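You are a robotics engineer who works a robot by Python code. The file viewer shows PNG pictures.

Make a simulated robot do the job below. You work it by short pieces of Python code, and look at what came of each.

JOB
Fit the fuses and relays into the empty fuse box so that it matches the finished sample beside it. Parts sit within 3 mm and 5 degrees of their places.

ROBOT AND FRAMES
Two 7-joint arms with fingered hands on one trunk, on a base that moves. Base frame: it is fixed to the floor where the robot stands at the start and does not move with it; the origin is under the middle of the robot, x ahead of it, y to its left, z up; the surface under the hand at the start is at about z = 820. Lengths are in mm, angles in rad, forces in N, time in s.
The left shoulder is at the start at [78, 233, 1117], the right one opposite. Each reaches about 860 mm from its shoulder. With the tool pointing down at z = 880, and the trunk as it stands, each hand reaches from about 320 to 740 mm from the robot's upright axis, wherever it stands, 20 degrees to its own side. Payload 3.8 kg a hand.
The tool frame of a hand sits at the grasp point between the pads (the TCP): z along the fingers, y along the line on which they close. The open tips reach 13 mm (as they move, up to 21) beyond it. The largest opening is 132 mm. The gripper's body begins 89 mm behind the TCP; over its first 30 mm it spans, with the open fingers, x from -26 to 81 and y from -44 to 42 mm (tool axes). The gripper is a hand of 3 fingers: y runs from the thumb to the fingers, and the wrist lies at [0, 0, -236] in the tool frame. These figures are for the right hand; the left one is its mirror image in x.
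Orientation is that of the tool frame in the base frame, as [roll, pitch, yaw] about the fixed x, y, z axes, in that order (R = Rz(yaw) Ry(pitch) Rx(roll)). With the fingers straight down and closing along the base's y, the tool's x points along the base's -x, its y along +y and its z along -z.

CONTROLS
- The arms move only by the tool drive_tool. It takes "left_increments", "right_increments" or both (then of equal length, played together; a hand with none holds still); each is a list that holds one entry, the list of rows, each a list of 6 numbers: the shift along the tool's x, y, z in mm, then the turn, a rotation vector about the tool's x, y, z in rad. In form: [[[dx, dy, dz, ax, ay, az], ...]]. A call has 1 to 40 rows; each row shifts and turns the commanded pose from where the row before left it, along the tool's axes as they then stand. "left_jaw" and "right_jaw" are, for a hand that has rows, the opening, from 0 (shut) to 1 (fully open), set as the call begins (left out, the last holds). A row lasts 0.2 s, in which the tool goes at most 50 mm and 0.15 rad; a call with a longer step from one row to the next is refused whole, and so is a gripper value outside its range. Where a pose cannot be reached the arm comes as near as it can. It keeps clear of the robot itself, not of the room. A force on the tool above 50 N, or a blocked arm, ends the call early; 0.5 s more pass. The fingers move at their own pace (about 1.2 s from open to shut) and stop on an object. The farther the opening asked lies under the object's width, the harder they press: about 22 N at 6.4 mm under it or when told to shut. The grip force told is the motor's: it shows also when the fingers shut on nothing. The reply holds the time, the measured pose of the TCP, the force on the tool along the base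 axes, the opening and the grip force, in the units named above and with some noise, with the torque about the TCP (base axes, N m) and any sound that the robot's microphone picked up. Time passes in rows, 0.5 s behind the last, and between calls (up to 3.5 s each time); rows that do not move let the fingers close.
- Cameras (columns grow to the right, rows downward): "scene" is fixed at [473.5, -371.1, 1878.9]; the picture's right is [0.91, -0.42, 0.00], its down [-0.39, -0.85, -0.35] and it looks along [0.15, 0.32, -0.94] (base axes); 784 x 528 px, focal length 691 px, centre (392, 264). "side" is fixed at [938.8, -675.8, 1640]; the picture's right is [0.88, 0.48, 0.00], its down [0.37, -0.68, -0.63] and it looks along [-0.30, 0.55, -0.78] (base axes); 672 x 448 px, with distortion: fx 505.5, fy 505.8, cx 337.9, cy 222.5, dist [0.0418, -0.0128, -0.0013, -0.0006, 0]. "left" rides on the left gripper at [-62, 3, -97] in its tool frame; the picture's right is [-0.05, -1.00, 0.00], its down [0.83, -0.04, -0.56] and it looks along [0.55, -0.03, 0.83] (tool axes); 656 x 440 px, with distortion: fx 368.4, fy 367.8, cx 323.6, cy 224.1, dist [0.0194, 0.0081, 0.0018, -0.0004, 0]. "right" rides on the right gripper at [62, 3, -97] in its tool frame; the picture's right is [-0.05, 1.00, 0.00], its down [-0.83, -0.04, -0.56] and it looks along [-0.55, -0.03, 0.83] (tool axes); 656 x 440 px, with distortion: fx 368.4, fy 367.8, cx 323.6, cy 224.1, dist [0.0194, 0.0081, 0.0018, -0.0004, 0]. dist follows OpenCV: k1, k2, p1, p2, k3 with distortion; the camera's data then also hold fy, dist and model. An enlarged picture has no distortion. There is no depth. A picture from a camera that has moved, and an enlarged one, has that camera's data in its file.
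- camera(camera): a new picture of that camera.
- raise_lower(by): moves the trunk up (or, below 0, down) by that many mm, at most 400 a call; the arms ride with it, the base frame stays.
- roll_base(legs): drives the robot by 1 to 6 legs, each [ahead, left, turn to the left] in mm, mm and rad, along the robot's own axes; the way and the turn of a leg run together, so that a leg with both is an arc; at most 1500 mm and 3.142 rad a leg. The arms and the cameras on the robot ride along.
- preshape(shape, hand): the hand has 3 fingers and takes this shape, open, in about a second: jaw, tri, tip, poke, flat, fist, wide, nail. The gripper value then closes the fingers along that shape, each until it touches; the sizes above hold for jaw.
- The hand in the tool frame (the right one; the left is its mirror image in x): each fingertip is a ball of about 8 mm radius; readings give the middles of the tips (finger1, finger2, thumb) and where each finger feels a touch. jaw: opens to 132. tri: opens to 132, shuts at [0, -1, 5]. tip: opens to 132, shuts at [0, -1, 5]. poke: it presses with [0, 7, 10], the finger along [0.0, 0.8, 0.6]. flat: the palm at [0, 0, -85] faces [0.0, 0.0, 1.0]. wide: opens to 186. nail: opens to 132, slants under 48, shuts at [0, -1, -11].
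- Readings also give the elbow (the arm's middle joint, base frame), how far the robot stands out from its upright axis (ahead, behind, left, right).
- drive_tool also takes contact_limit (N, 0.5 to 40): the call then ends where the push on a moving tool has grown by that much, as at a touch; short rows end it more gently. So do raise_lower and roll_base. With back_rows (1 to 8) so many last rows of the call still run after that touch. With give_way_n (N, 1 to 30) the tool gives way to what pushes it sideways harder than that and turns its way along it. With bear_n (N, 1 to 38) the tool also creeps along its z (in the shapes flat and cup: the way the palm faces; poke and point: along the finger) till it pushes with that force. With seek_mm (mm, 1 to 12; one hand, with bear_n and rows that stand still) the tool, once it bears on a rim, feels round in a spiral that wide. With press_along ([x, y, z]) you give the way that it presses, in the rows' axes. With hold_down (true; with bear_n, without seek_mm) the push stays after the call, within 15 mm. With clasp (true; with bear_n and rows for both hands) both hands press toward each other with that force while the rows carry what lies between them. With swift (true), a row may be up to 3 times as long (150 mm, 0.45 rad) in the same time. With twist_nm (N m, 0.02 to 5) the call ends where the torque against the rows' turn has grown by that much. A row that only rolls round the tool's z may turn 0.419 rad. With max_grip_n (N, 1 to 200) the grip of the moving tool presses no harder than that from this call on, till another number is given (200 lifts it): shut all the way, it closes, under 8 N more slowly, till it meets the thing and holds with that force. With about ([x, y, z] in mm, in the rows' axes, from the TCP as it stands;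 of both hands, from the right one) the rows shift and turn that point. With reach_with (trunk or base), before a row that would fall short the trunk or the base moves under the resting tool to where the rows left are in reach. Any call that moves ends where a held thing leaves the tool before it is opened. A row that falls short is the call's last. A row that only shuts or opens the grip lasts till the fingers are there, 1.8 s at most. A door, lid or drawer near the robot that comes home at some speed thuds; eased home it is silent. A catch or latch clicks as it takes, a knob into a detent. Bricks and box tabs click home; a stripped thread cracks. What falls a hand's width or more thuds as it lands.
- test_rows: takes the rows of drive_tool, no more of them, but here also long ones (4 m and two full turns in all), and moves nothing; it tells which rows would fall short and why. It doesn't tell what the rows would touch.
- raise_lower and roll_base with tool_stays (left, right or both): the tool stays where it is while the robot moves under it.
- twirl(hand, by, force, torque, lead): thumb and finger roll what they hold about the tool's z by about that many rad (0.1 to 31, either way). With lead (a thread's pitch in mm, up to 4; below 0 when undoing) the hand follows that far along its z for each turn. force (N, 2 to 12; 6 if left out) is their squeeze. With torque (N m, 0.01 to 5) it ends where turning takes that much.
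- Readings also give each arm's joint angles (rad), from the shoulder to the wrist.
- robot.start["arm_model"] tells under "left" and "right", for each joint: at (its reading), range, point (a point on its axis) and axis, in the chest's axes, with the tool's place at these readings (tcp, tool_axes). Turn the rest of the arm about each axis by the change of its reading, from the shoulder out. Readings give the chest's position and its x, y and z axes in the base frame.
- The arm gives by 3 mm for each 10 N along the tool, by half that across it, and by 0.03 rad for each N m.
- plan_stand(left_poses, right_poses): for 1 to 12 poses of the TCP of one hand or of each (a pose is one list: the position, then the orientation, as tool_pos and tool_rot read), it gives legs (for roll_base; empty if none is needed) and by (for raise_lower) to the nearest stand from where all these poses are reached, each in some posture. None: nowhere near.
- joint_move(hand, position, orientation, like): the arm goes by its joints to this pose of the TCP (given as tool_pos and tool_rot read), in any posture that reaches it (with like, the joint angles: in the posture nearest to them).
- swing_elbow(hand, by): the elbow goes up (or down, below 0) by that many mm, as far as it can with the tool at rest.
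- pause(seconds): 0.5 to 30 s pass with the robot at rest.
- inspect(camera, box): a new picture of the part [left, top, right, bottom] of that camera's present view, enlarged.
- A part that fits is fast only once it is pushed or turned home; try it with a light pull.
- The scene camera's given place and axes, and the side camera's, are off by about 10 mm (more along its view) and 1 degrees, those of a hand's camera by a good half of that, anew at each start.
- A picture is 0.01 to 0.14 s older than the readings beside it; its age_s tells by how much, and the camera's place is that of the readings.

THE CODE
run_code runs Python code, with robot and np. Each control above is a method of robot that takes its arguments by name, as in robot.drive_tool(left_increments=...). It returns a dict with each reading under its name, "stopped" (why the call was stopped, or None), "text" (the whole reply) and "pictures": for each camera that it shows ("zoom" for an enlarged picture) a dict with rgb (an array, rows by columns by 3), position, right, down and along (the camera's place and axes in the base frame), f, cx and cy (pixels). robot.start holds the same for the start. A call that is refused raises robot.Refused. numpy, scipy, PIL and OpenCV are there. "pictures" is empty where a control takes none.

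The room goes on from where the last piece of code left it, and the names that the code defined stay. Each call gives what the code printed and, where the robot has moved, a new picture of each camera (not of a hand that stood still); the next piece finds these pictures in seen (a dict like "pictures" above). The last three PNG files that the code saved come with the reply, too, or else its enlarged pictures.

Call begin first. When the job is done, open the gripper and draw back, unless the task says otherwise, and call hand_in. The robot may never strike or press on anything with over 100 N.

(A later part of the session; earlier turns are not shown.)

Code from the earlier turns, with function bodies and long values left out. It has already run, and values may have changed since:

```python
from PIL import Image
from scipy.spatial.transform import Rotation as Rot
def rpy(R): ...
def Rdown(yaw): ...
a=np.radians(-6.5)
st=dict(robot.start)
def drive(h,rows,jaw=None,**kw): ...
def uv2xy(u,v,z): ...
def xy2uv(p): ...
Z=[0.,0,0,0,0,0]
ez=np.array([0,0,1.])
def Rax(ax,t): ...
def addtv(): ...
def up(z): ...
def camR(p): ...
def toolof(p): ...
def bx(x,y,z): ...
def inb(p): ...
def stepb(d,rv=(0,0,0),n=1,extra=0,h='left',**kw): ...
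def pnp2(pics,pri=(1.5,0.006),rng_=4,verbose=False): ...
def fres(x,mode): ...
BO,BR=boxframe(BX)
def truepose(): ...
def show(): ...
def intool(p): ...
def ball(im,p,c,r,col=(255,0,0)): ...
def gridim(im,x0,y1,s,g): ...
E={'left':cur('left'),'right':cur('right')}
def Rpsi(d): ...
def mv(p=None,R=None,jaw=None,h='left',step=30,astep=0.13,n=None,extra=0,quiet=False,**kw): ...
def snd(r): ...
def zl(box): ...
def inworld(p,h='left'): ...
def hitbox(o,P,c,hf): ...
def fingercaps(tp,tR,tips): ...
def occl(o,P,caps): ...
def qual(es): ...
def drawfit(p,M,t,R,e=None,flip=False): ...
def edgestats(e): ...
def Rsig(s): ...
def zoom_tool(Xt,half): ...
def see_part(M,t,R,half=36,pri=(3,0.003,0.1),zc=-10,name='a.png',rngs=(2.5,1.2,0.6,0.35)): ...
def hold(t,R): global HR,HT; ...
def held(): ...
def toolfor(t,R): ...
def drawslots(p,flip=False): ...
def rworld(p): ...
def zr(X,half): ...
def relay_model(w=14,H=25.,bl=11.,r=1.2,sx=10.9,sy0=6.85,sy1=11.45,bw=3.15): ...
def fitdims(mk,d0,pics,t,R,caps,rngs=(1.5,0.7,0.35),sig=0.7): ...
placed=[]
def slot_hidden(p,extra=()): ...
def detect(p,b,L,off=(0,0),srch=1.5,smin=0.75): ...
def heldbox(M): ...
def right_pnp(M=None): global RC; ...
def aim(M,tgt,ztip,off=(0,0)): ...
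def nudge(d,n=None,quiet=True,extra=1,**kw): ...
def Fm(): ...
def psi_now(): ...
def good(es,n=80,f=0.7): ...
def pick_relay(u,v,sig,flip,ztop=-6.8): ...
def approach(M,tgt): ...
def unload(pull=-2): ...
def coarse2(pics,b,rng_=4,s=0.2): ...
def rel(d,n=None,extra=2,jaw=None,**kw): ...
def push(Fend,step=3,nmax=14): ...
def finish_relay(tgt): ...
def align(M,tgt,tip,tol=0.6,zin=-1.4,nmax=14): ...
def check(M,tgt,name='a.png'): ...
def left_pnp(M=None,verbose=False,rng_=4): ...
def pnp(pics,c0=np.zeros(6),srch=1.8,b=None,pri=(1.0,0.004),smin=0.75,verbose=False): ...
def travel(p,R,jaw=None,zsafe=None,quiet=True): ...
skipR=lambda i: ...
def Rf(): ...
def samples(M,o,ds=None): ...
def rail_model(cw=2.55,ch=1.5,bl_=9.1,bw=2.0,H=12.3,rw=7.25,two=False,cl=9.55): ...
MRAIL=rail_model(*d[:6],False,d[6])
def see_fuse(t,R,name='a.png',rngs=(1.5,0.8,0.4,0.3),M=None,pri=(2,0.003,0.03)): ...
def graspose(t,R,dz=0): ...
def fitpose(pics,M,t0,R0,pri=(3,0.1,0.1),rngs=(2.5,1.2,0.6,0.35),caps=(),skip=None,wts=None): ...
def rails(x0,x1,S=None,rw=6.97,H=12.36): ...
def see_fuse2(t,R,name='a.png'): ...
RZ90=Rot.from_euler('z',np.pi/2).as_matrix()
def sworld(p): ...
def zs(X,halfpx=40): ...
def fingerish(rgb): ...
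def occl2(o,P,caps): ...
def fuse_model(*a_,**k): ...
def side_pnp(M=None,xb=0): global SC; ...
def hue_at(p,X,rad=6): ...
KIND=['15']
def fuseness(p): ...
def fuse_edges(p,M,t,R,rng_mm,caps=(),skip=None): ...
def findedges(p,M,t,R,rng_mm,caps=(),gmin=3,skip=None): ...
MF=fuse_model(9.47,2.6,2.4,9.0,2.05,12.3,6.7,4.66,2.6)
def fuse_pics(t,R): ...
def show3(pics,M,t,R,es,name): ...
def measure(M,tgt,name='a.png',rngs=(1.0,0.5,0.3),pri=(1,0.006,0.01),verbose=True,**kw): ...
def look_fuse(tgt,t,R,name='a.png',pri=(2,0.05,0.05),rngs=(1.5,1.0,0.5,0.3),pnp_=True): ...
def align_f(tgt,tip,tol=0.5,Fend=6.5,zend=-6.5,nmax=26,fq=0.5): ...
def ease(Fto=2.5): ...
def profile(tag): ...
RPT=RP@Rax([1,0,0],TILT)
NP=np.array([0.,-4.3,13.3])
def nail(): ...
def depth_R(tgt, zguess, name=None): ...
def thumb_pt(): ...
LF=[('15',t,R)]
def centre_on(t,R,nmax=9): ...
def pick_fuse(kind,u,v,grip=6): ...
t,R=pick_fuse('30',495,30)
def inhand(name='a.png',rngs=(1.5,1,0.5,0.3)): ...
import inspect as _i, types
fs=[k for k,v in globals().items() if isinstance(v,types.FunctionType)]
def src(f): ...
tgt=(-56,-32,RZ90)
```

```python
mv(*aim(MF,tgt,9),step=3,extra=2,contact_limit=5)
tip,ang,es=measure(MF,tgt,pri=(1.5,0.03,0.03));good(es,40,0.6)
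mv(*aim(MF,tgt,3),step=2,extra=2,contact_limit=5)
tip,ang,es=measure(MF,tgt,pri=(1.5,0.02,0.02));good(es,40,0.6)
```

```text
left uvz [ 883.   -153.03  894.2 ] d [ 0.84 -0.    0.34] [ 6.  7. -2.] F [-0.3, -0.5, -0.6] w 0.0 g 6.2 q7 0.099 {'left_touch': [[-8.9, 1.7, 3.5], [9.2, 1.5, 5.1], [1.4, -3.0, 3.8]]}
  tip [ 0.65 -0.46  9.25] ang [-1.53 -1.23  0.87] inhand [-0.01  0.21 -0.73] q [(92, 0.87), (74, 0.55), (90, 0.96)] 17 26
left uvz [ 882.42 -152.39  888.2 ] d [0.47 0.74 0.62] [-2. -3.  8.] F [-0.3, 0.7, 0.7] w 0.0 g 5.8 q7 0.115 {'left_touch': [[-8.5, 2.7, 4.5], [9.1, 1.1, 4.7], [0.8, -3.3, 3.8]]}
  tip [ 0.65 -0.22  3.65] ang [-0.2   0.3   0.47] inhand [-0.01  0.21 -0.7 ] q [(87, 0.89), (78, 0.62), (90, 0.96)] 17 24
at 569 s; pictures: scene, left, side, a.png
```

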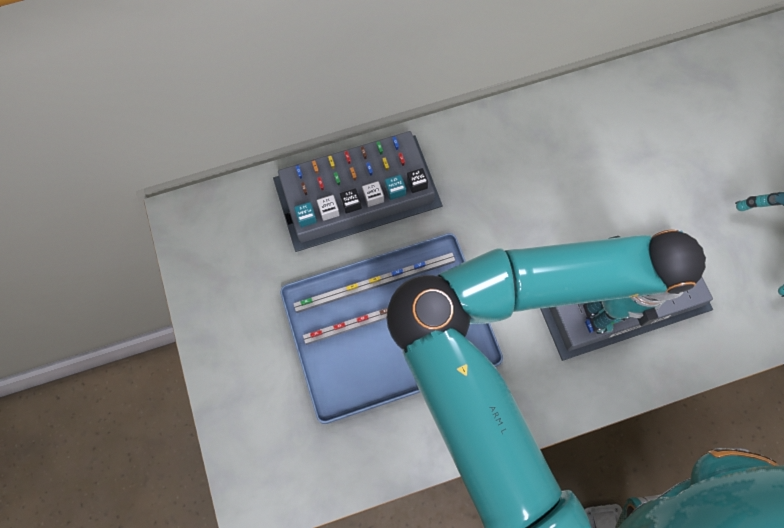

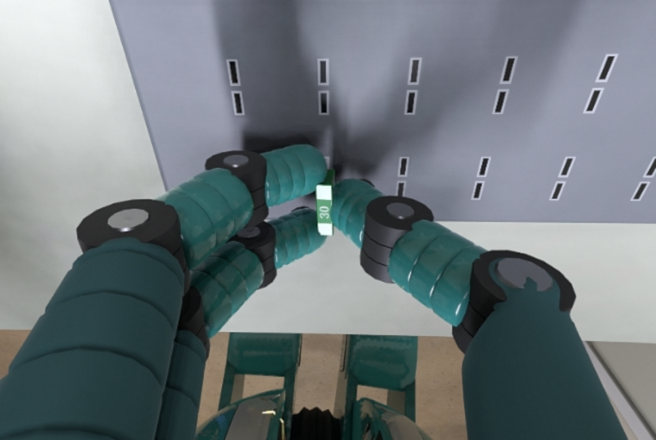

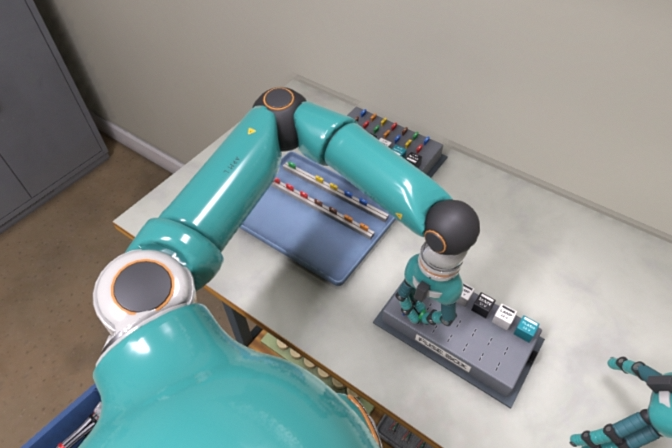

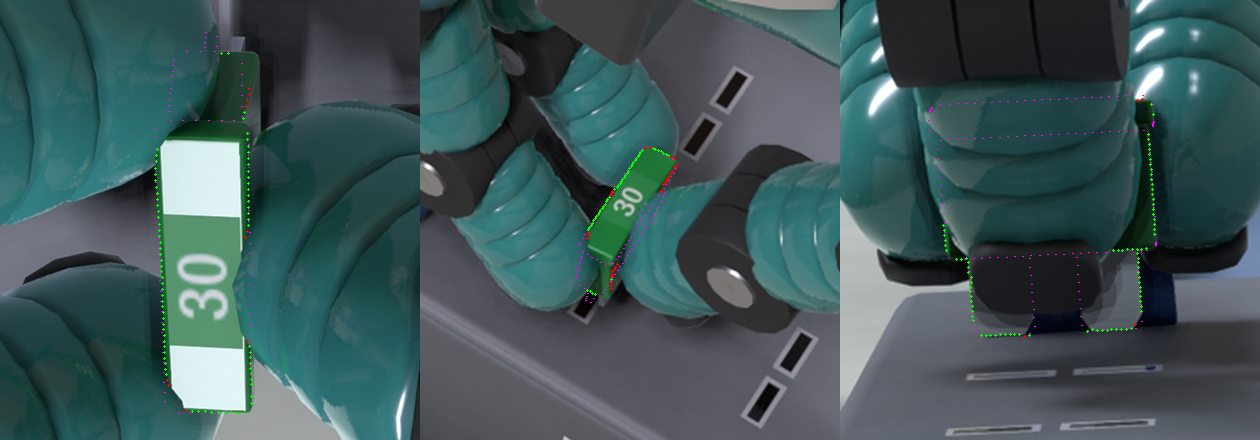

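```python
tip=align_f(tgt,tip,tol=0.4,Fend=6.5)
print(tip,Fm(),st['left_touch'],st['left_fingertips'])
```

```text
d [-0.42  0.14 -1.65] F [-0.06 -0.12  0.06]  tip [ 0.36 -1.29  2.55] ang [-0.09  0.32  0.54] inhand [ 0.05  0.22 -0.68] q [(85, 0.89), (77, 0.61), (85, 0.92)] 17 27
  d [-0.24  0.84 -0.99] F [ 0.24 -0.33 -0.17]  tip [-0.16  0.68  1.04] ang [-0.04  0.3   0.62] inhand [ 0.01  0.23 -0.65] q [(86, 0.92), (78, 0.65), (90, 0.96)] 18 26
  d [ 0.07 -0.3  -0.08] F [-0.09 -0.18 -0.06]  tip [-0.15  0.79  1.21] ang [-0.06  0.3   0.61] inhand [-0.    0.23 -0.7 ] q [(87, 0.9), (77, 0.64), (90, 0.94)] 18 25
  d [ 0.07 -0.36 -0.19] F [-0.33 -0.17 -0.05]  tip [-0.26  0.73  1.18] ang [-0.04  0.19 -0.33] inhand [ 0.06  0.37 -0.69] q [(87, 0.87), (76, 0.64), (90, 0.97)] 18 24
  d [ 0.12 -0.33 -0.17] F [0.03 0.12 0.21]  tip [-0.22  0.7   1.17] ang [-0.01  0.07 -0.5 ] inhand [ 0.08  0.38 -0.7 ] q [(87, 0.87), (75, 0.65), (89, 0.93)] 18 24
  d [ 0.1  -0.32 -0.16] F [-0.71  0.2   0.48]  tip [-0.73 -0.01  0.44] ang [ 0.36  0.25 -0.26] inhand [ 0.04  0.23 -0.84] q [(98, 0.89), (79, 0.66), (65, 0.92)] 18 28
  d [0.33 0.   0.28] F [-1.22 -0.22  0.15]  tip [-0.16  0.12  0.39] ang [-0.47  0.97 -0.21] inhand [ 0.08  0.15 -0.8 ] q [(97, 0.93), (78, 0.63), (67, 0.94)] 18 25
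  d [ 0.06 -0.04 -1.3 ] F [-1.15 -0.2   0.82]  tip [-0.32  0.23  0.03] ang [-0.34  0.99 -0.19] inhand [ 0.    0.15 -1.02] q [(98, 0.92), (78, 0.69), (64, 0.95)] 18 25
  d [ 0.11 -0.08 -1.3 ] F [-0.96  0.2   1.69]  tip [-0.32  0.11 -0.5 ] ang [-0.16  1.1  -0.17] inhand [ 0.    0.13 -1.13] q [(99, 0.94), (78, 0.68), (64, 0.95)] 18 28
  d [ 0.16 -0.06 -1.5 ] F [-1.37  0.42  2.82]  tip [-0.35  0.07 -1.22] ang [ 0.67  3.66 -0.11] inhand [-0.02 -0.06 -1.42] q [(108, 0.94), (89, 0.69), (59, 0.86)] 18 23
  d [ 0.18 -0.04 -1.5 ] F [-2.32  0.66  4.26]  tip [-0.32 -0.13 -1.44] ang [ 0.53  5.04 -0.12] inhand [ 0.02 -0.2  -1.64] q [(107, 0.85), (100, 0.79), (53, 0.75)] 17 22
  d [ 0.16  0.07 -1.5 ] F [-2.22  0.63  5.67]  tip [-0.36 -0.1  -1.99] ang [ 0.67  5.45 -0.1 ] inhand [ 0.05 -0.34 -1.96] q [(107, 0.87), (100, 0.8), (57, 0.86)] 18 23
  d [-0.33  0.09 -2.  ] F [-1.81  0.37  8.12]  tip [-0.39  0.11 -2.6 ] ang [ 0.86  5.05 -0.12] inhand [ 0.   -0.18 -2.05] q [(107, 0.94), (100, 0.81), (45, 0.78)] 18 24
[-0.39  0.11 -2.6 ] [-1.81  0.37  8.12] [[-8.4, 3.2, 5.8], [8.8, 1.3, 5.2], [0.0, -3.5, 3.5]] [[-11.5, 8.3, 5.1], [12.0, 7.1, 5.8], [0.2, -9.0, 4.1]]
at 579 s; pictures: scene, left, side, a.png
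```

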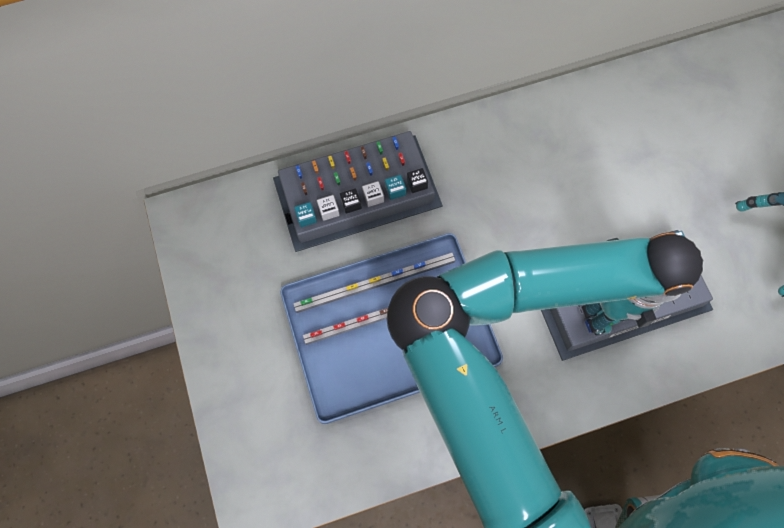

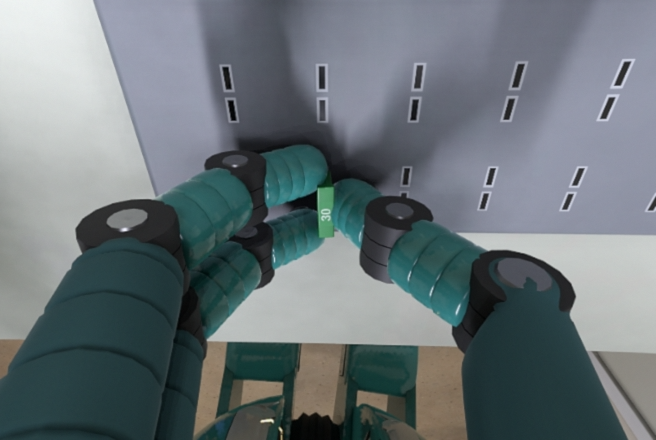

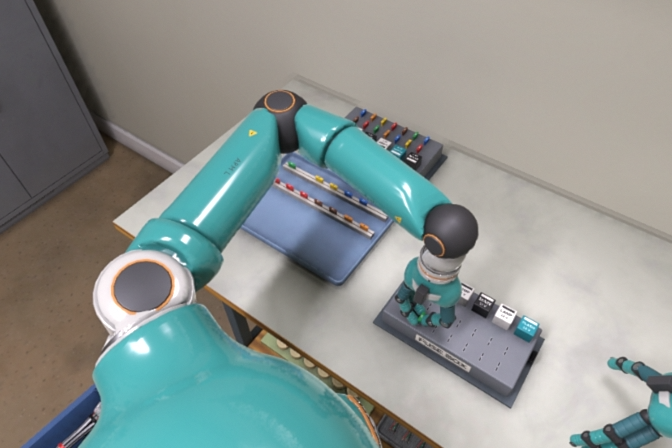

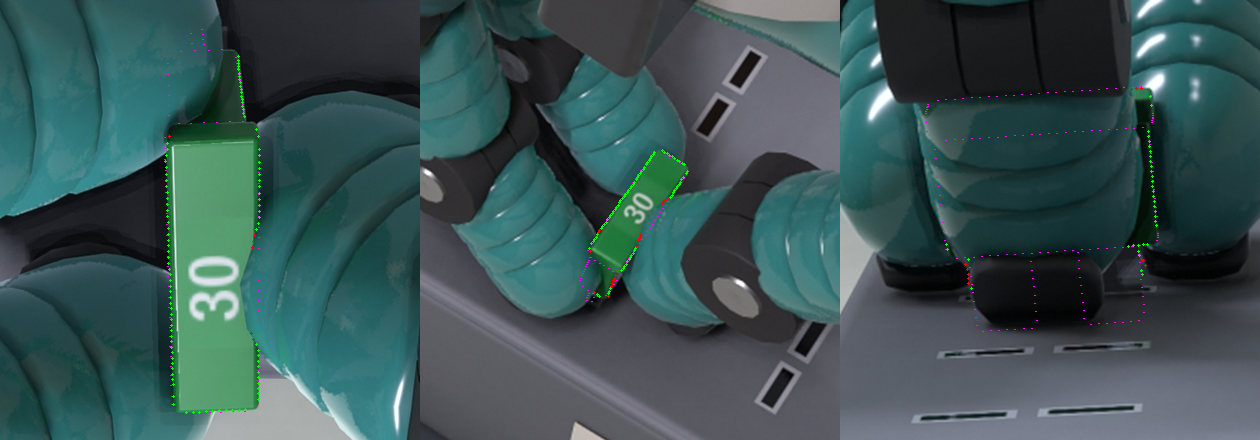

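```python
def release_fuse(tgt):
    ease(3)
    t,R=held()
    r=drive('left',[Z,Z,Z],jaw=9/132);r=drive('left',[Z,Z]);print('  open',st['left_grip_width'],st['left_fingertips'],r.get('left_touch'),Fm())
    r=rel([0,0,10],n=5);print('  up',Fm(),r.get('left_touch'))
    r=rel([0,0,15],n=3,jaw=16/132)
    return t,R
t,R=release_fuse(tgt)
tF,RF,tip,ang,es=look_fuse(tgt,bx(tgt[0],tgt[1],16.4),BR@tgt[2])
```

```text
ease [[-1.5, 0.9, 4.8], [-1.3, 0.4, 1.7]]
  open 8.3 [[-12.2, 11.7, 5.6], [11.8, 11.5, 5.0], [0.0, -12.4, 2.9]] [None, None, [-4.9, -13.7, 13.9]] [0.   0.31 1.78]
  up [-0.13 -0.2   0.38] None
  look tip [-0.13  0.32 -2.61] top [-0.03 -0.38 16.38] ang [2.1  0.31 0.2 ] [(137, 0.85), (135, 0.87), (146, 0.68)]
at 586 s; pictures: scene, left, side, a.png
```

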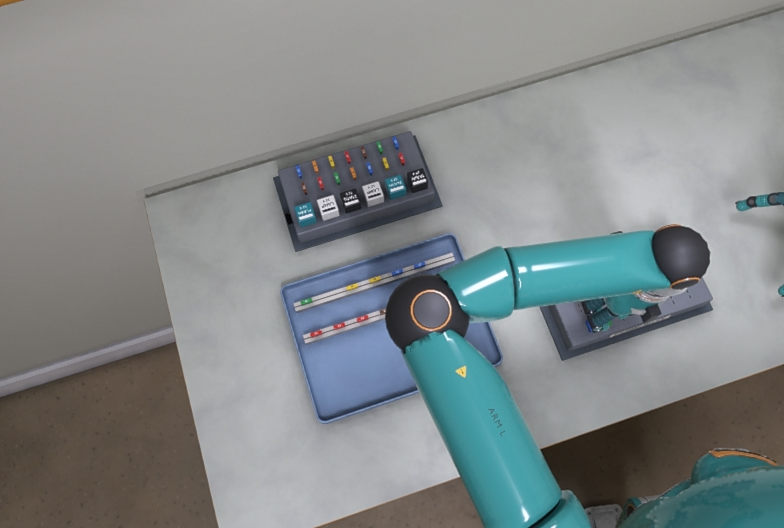

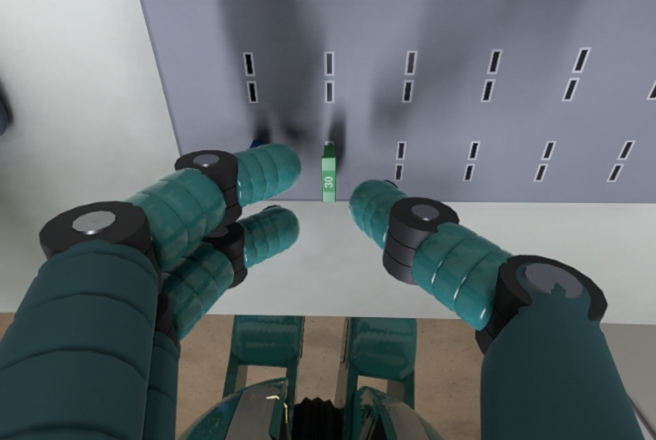

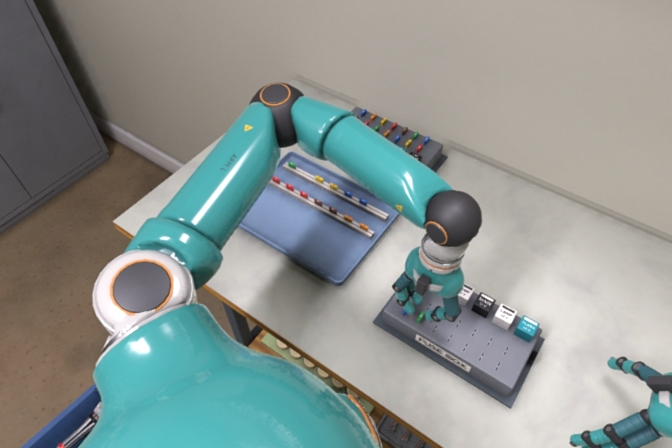

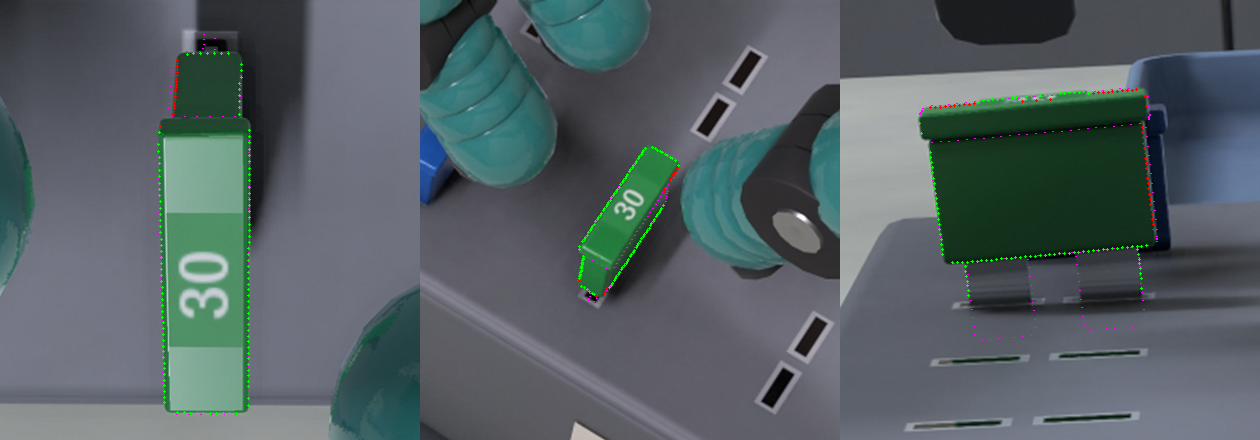

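```python
def press_ready(tgt,tF,off=(0.4,0)):
    drive('left',[Z,Z,Z],jaw=0,max_grip_n=14)
    r=mv(tF+[0,0,3]+BR@[off[0],off[1],0]-RPT@NP,RPT,step=3,extra=2,contact_limit=4,quiet=True);assert not r['stopped']
    for k in range(6):
        left_pnp();e=nail()-inb(tF)-[off[0],off[1],1.8];print('  nail err',e,'thumb',thumb_pt()-inb(tF))
        if abs(e[0])<0.45 and abs(e[1])<1.0: break
        rel([-0.6*e[0],-0.6*e[1],-0.6*e[2]])
press_ready(tgt,tF)
print(st['left_fingertips'],Fm())
```

```text
nail err [ 0.4  -1.    2.13] thumb [ 1.7  -1.31  5.92]
[[-11.5, 2.8, 4.0], [12.0, 2.7, 4.2], [0.3, -3.7, 1.2]] [ 0.1  -0.03  0.01]
at 588 s; pictures: scene, left, side, 2221_zoom.png, 2222_zoom.png, 2223_zoom.png
```

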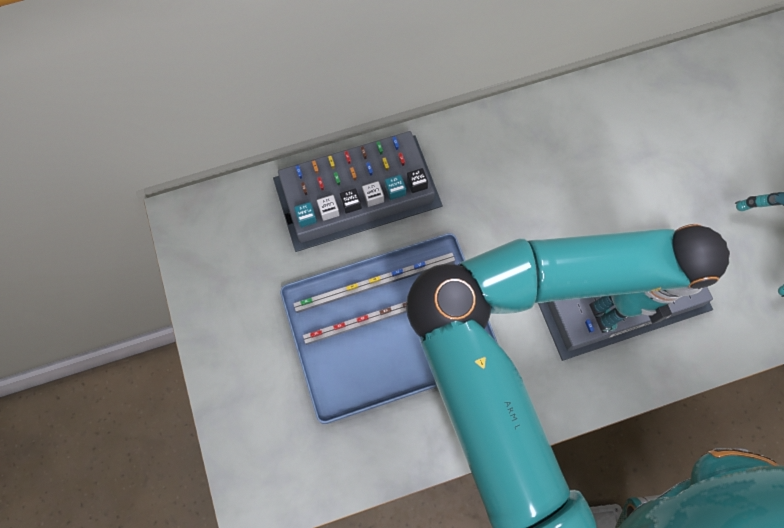

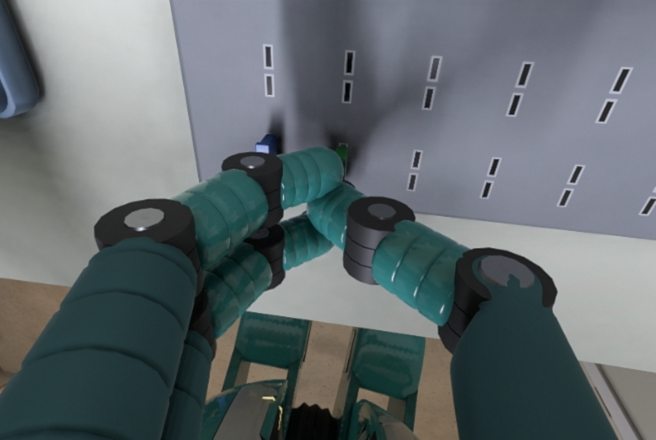

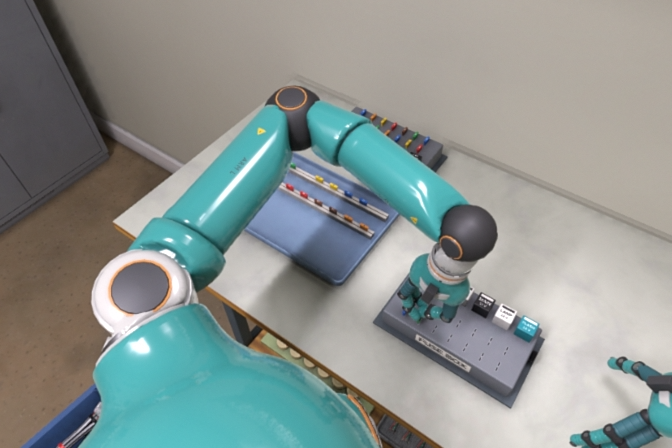

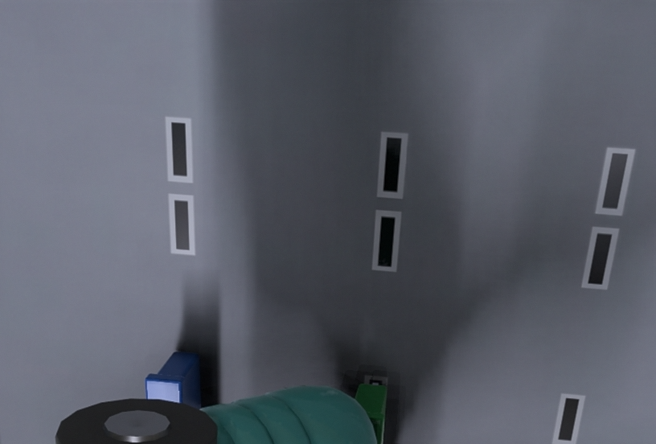

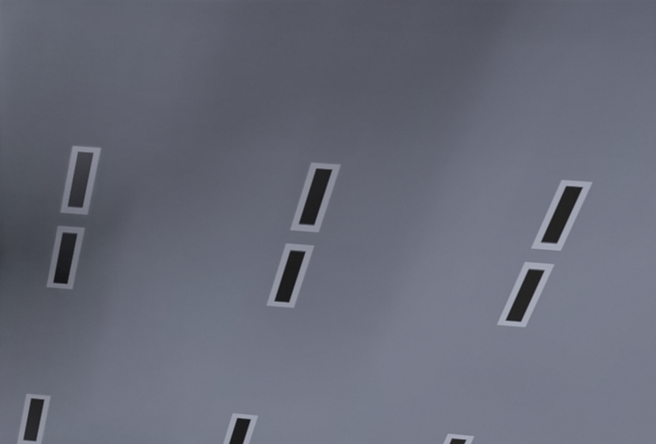

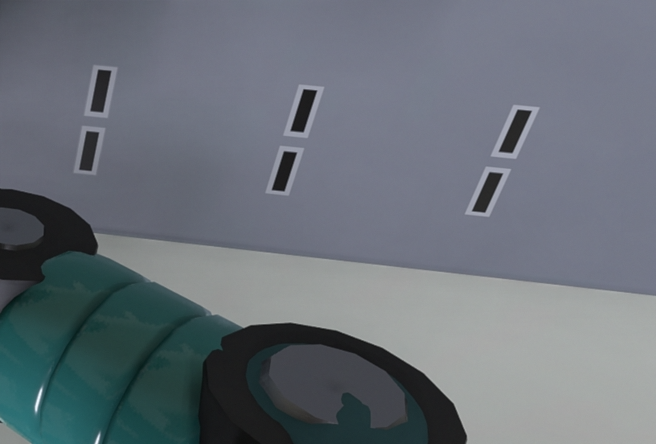

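```python
def tp_(tF): return thumb_pt()-inb(tF)
e=tp_(tF);rel([-0.7*(e[0]-0.3),-0.7*e[1],-(e[2]-2.0)]);left_pnp();print(tp_(tF),Fm(),st['left_fingertips'])
for k in range(4):
    e=tp_(tF);r=rel([-0.5*(e[0]-0.3),-0.4*e[1],-1.3]);left_pnp();print(tp_(tF),Fm(),st['left_fingertips'][2],r.get('left_touch'))
    if Fm()[2]>1.2: break
ps=[inworld(zoom_tool([0,-4,16],22)),zs(tF,28),zr(tF,28)]
Image.fromarray(np.hstack([np.ascontiguousarray(p['rgb'][::(-1 if i==2 else 1),::(-1 if i==2 else 1)][:440,118:538]).astype(np.uint8) for i,p in enumerate(ps)])).save('a.png')
```

```text
[1.14 0.37 1.5 ] [-0.07  0.03  1.31] [[-11.5, 2.8, 4.0], [12.0, 2.7, 4.2], [0.3, -3.7, 1.2]]
[1.12 0.4  1.32] [ 0.04 -0.4   2.14] [0.3, -3.7, 1.2] None
at 590 s; pictures: scene, left, side, a.png
```

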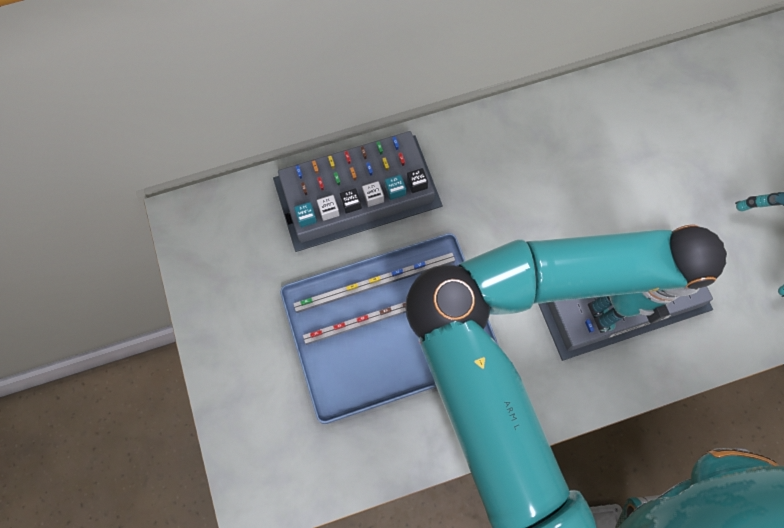

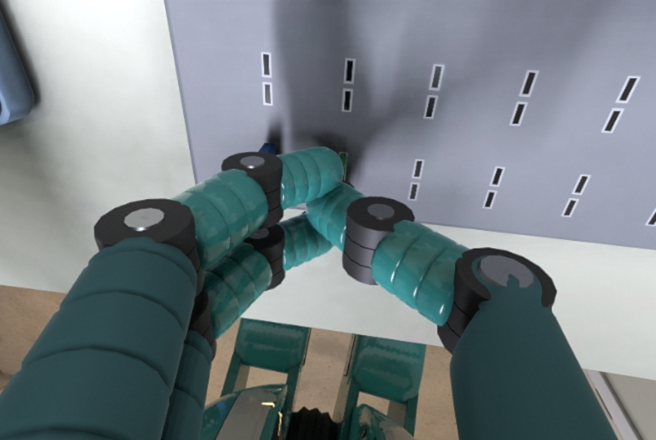

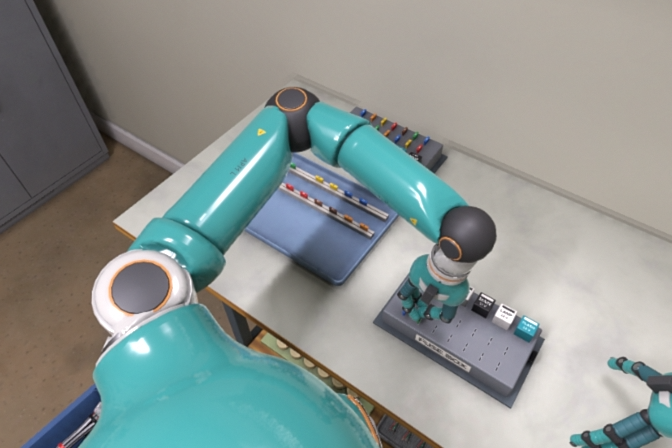

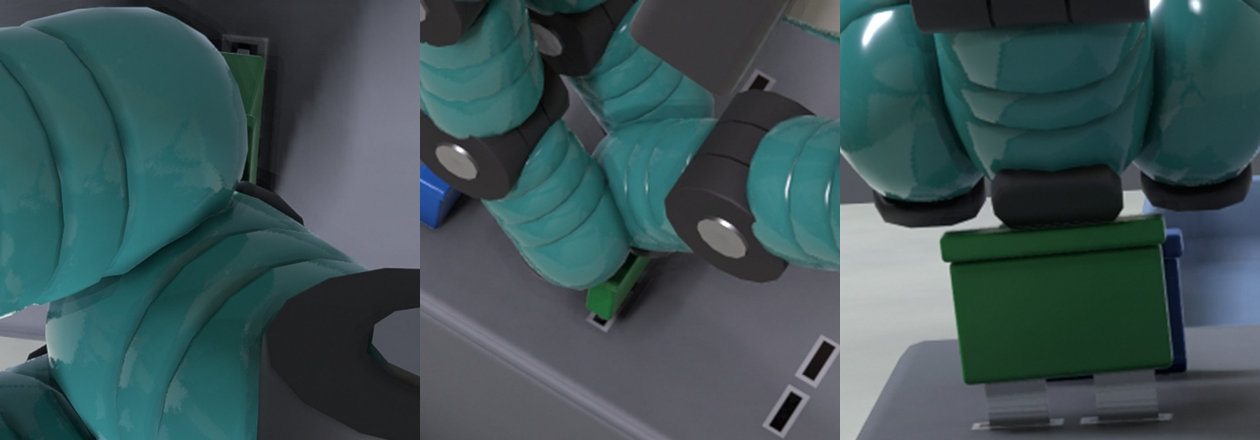

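```python
def fuse_state(tgt,t,R):
    pics=[zs(t+R@[0,0,-6],28),zr(t+R@[0,0,-8],28),inworld(zoom_tool(E['left'][1].T@(t+R@[0,0,-7]-E['left'][0]),20))]
    caps=fingercaps(*E['left'],st['left_fingertips']);best=None
    for dz in (0,-1.2,-2.4,-3.6):
        z0=inb(t)[2]+dz
        if z0<11.3: break
        t1,R1,es=fitpose(pics,MF,t+[0,0,dz],R,pri=(1,0.05,0.02),caps=caps,rngs=(0.8,0.4));sc=sum((np.abs(e['res'])<0.15).sum() for e in es)
        if best is None or sc>best[0]: best=(sc,t1,R1,es)
    sc,t,R,es=best
    return t,R,es,pics
x0=tp_(tF)[0]-0.3;t,R=tF,RF
for k in range(12):
    e=tp_(tF);r=rel([np.clip(-0.7*(e[0]-x0),-1,1)+0.3,0,-2.0]);left_pnp()
    t,R,es,pics=fuse_state(tgt,t,R)
    print(tp_(tF),Fm(),st['left_fingertips'][2],'top',inb(t)-[tgt[0],tgt[1],0],np.degrees(Rot.from_matrix(BR.T@R@tgt[2].T).as_rotvec()),qual(es),snd(r))
    ang=np.degrees(Rot.from_matrix(BR.T@R@tgt[2].T).as_rotvec())
    if Fm()[2]>15 or abs(ang[1])>7 or inb(t)[2]<12.4: break
show3([pics[2],pics[0],pics[1]],MF,t,R,[es[2],es[0],es[1]],'a.png')
```

```text
[-0.96  1.78 -0.3 ] [-0.26  0.52  6.26] [-0.6, -1.9, 2.0] top [-0.87  0.47 16.26] [ 0.03 -1.49  0.59] [(45, 0.64), (143, 0.84), (27, 0.85)] 
[0.93 1.14 0.02] [0.37 0.84 7.57] [0.0, -2.3, 0.9] top [-1.96  0.42 15.23] [ 0.26 -8.6   0.49] [(39, 0.74), (143, 0.77), (9, 0.78)]
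at 592 s; pictures: scene, side, a.png
```

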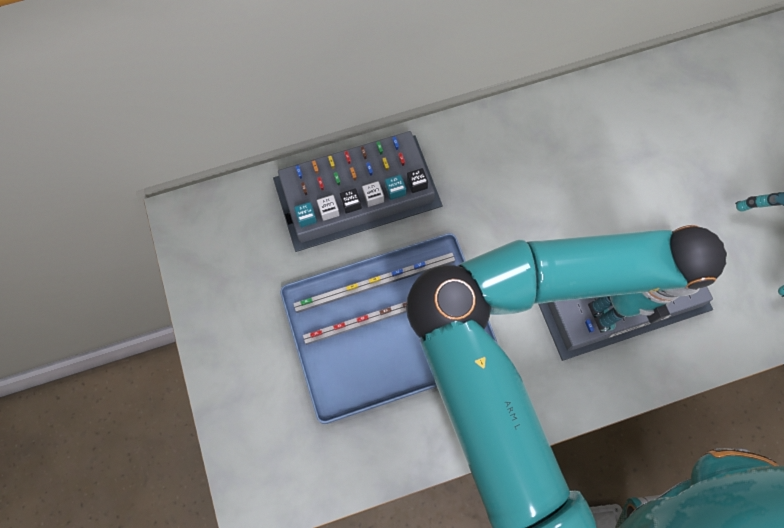

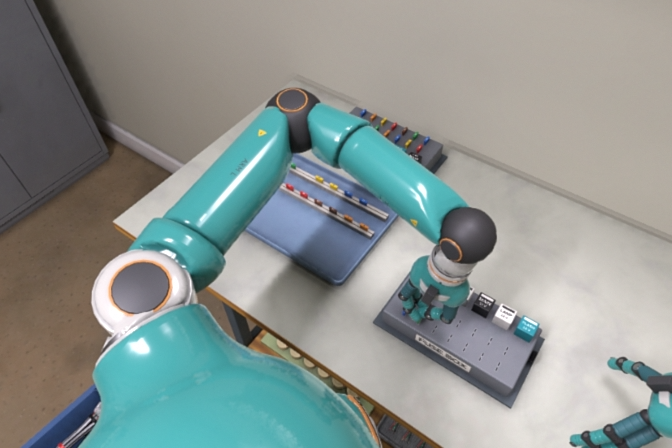

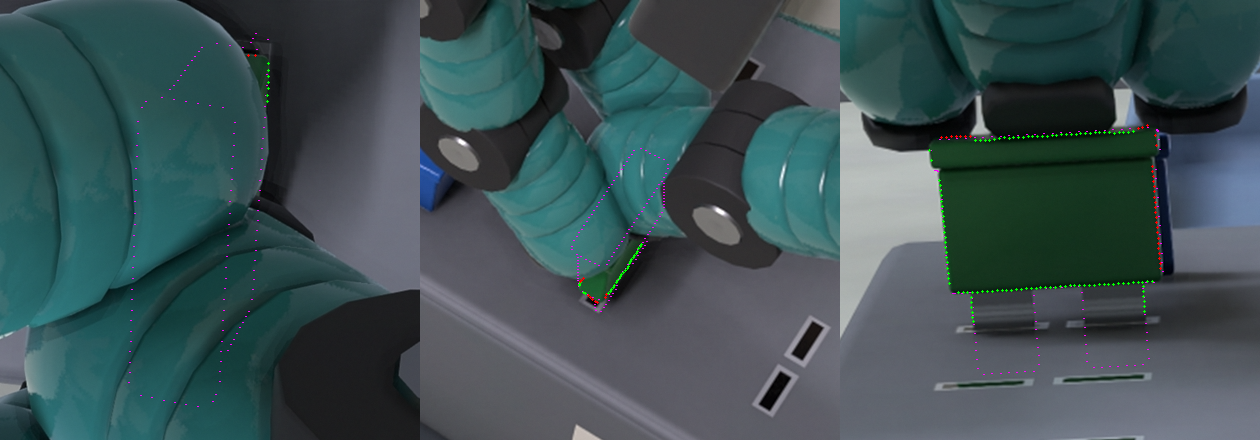

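```python
ps=[inworld(zoom_tool(E['left'][1].T@(bx(-56,-22,6)-E['left'][0]),12)),zs(bx(-56,-38,6),16)]
ims=[]
for p in ps:
    im=np.ascontiguousarray(p['rgb']).astype(np.float32);im=(255*(im/255)**0.6).astype(np.uint8)
    ims.append(im[:440,:656])
    ims.append(drawfit(dict(p,rgb=im),MF,bx(-56,-32,15.2),BR@RZ90)[:440,:656])
Image.fromarray(np.vstack([np.hstack(ims[:2]),np.hstack(ims[2:])])).save('a.png')
```

```text
at 592 s; pictures: a.png
```

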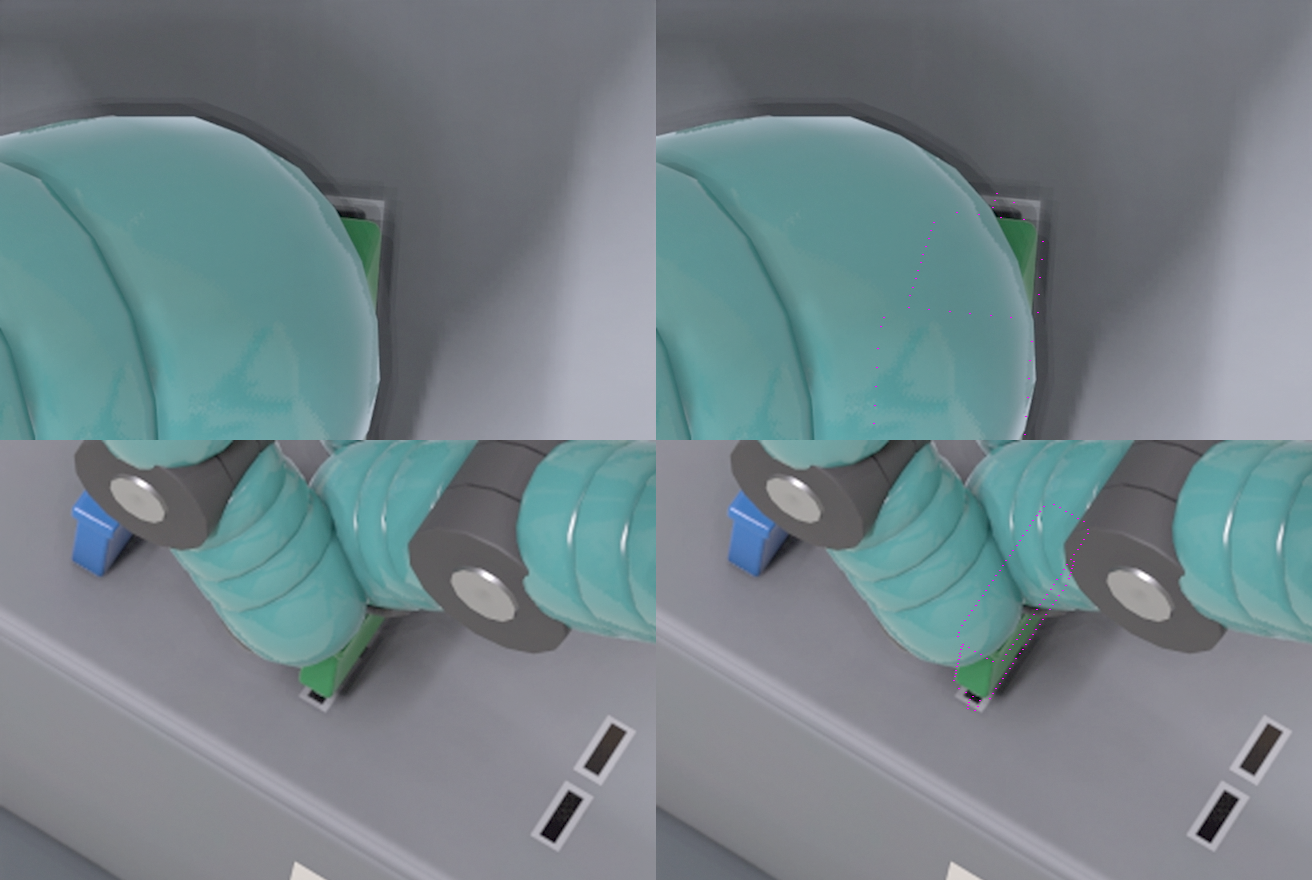

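```python
for k in range(8):
    F=Fm();r=rel([0.45+np.clip(0.15*F[0],-.3,.3),np.clip(0.1*F[1],-.3,.3),-2.0]);left_pnp()
    d=depth_R(tgt,15.5,'a.png')
    print(tp_(tF),Fm(),st['left_fingertips'][2],d,snd(r))
    if Fm()[2]>17 or d[0][2]<12.4: break
```

```text
[ 0.86  1.5  -2.1 ] [-0.18 -0.32  7.17] [-0.4, -0.7, 1.0] (array([-0.  ,  0.03, 13.31]), np.float64(0.16133019223870176), 72) {'heard': 'snap'}
[ 0.77  1.26 -3.65] [-0.27  1.7   8.15] [-0.4, -0.7, 1.0] (array([-0.  , -0.12, 11.21]), np.float64(0.4457948301655502), 64)
at 594 s; pictures: scene, left, side, a.png
```

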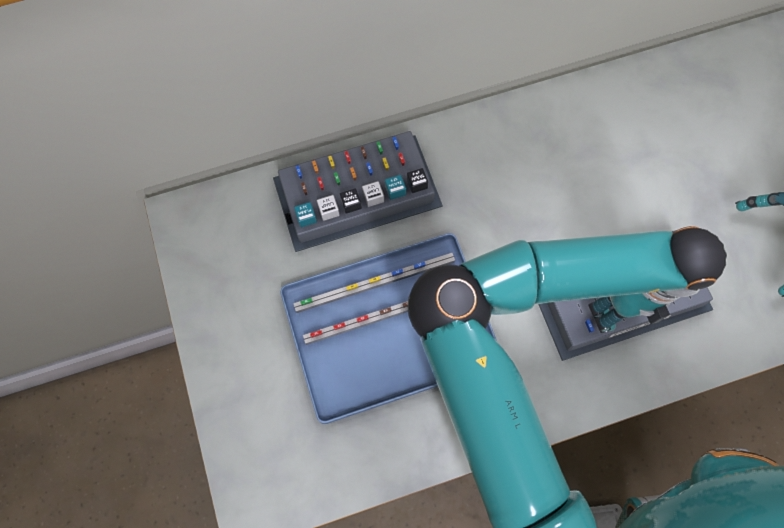

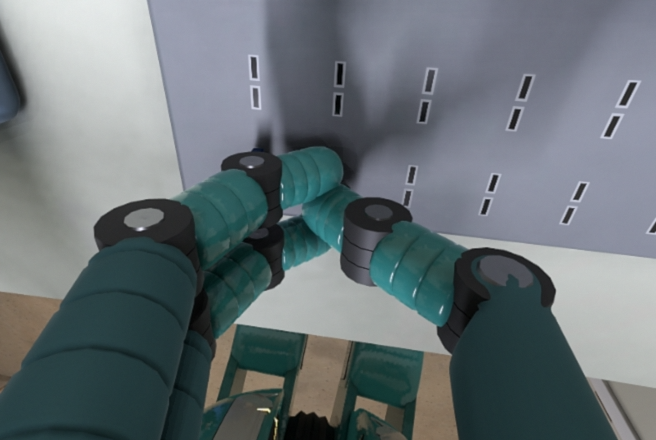

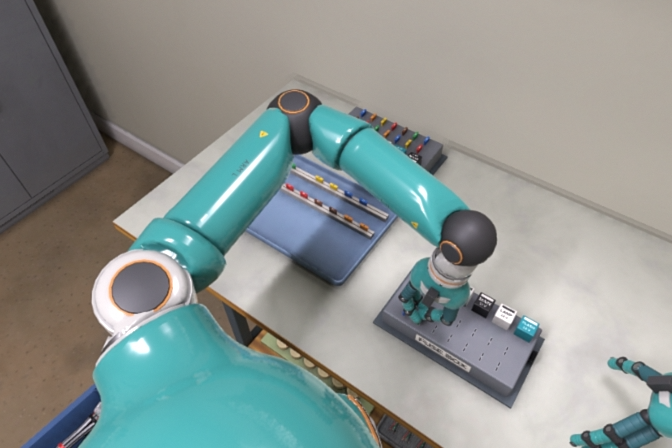

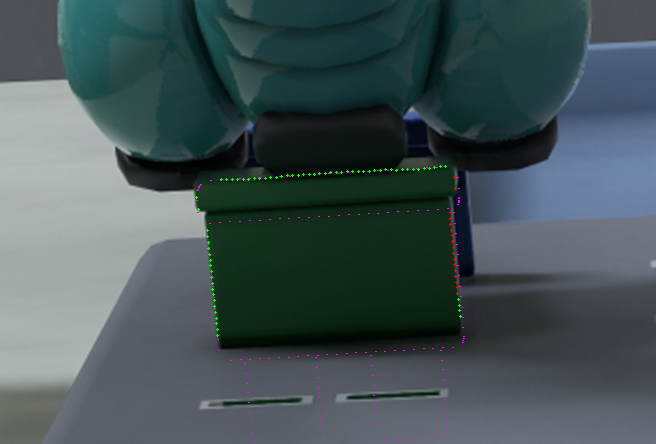

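```python
def finish_fuse(tgt):
    rel([-1,0,8],n=4);rel([0,0,12],n=3);drive('left',[Z,Z,Z],jaw=16/132)
    t,R,tip,ang,es=look_fuse(tgt,bx(tgt[0],tgt[1],12.1),BR@tgt[2],pri=(1,0.03,0.03),rngs=(1,.5,.3))
    return t,R
t,R=finish_fuse(tgt)
```

```text
look tip [ 0.28 -0.01 -6.95] top [ 0.04 -0.18 12.05] ang [ 0.51 -0.75  0.21] [(119, 0.76), (93, 0.82), (89, 0.58)]
at 597 s; pictures: scene, left, side, a.png
```

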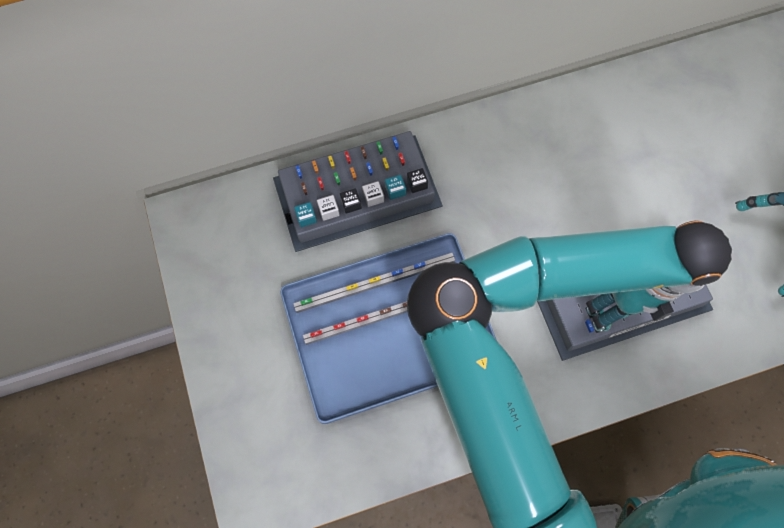

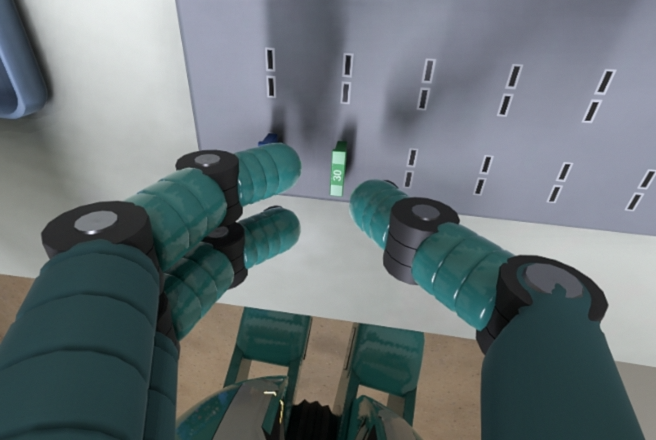

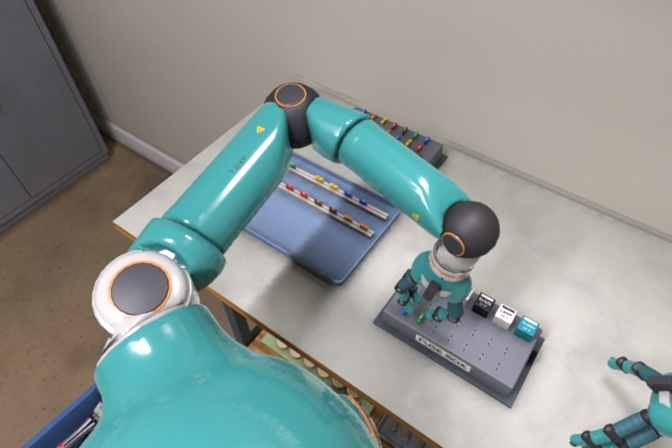

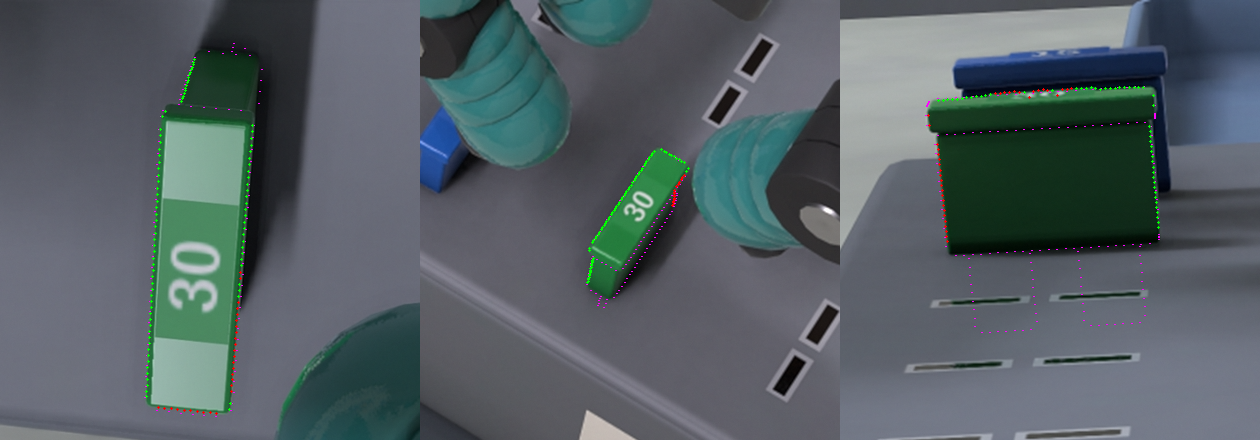

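```python
def book(tgt,t,R):
    placed.append(((tgt[0],tgt[1],6.1),(2.6,9.6,6.1)));LF.append((KIND[0],t,R));print('booked',KIND[0],tgt[:2],len(LF))
book(tgt,t,R)
def hover_fuse(kind,u,v):
    KIND[0]=kind;t=uv2xy(u,v,846.6);R=Rot.from_euler('xyz',[0.002,-0.009,a+np.pi+0.005]).as_matrix()
    travel(t+[0,0,20],Rdown(rpy(R)[2]),jaw=16/132,zsafe=925);drive('left',[Z,Z])
    Mr=dict(MRAIL);Mr['dec']=[(np.array([max(-8,u-698),s_*6.97,-12.36]),np.array([min(20,u-444),s_*6.97,-12.36]),ez) for s_ in(-1,1)]
    cands=[]
    tp,tR=E['left'];pz=inworld(zoom_tool(tR.T@(t-[0,0,4]-tp),22));caps=fingercaps(tp,tR,st['left_fingertips'])
    for dx in(-2.5,0,2.5):
        for dy in(-2.5,0,2.5):
            t1,R1,es=fitpose([pz],Mr,t+R@[dx,dy,0],R,pri=(3,3,0.25,.002,.002,.02),rngs=(1.5,.8,.4,.3),caps=caps)
            ends=np.array([i[0]>=0 and i[1]==1 for i in es[0]['ids']]);cands.append((((np.abs(es[0]['res'])<0.12)*np.where(ends,4,1)*np.minimum(es[0]['g'],15)).sum(),t1,R1,es))
    _,t,R,es=max(cands,key=lambda c:c[0]);print('  hover',xy2uv(t),qual(es))
    Image.fromarray(np.hstack([drawfit(pz,Mr,t,R,es[0]),np.dstack([(fuseness(pz)*255).astype(np.uint8)]*3)])).save('c.png');print('  hue',hue_at(pz,t+R@[6.5,0,0]),hue_at(pz,t+R@[-9.3,0,-6],4))
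    good(es,100,0.7)
    return t,R
t,R=hover_fuse('7.5',609,-25)
```

```text
booked 30 (-56, -32) 2
  hover [608.41 -23.4  847.61] [(242, 0.99)]
  hue [317.81   0.07   0.37] [9.84 0.27 0.45]
at 602 s; pictures: scene, left, side, c.png
```

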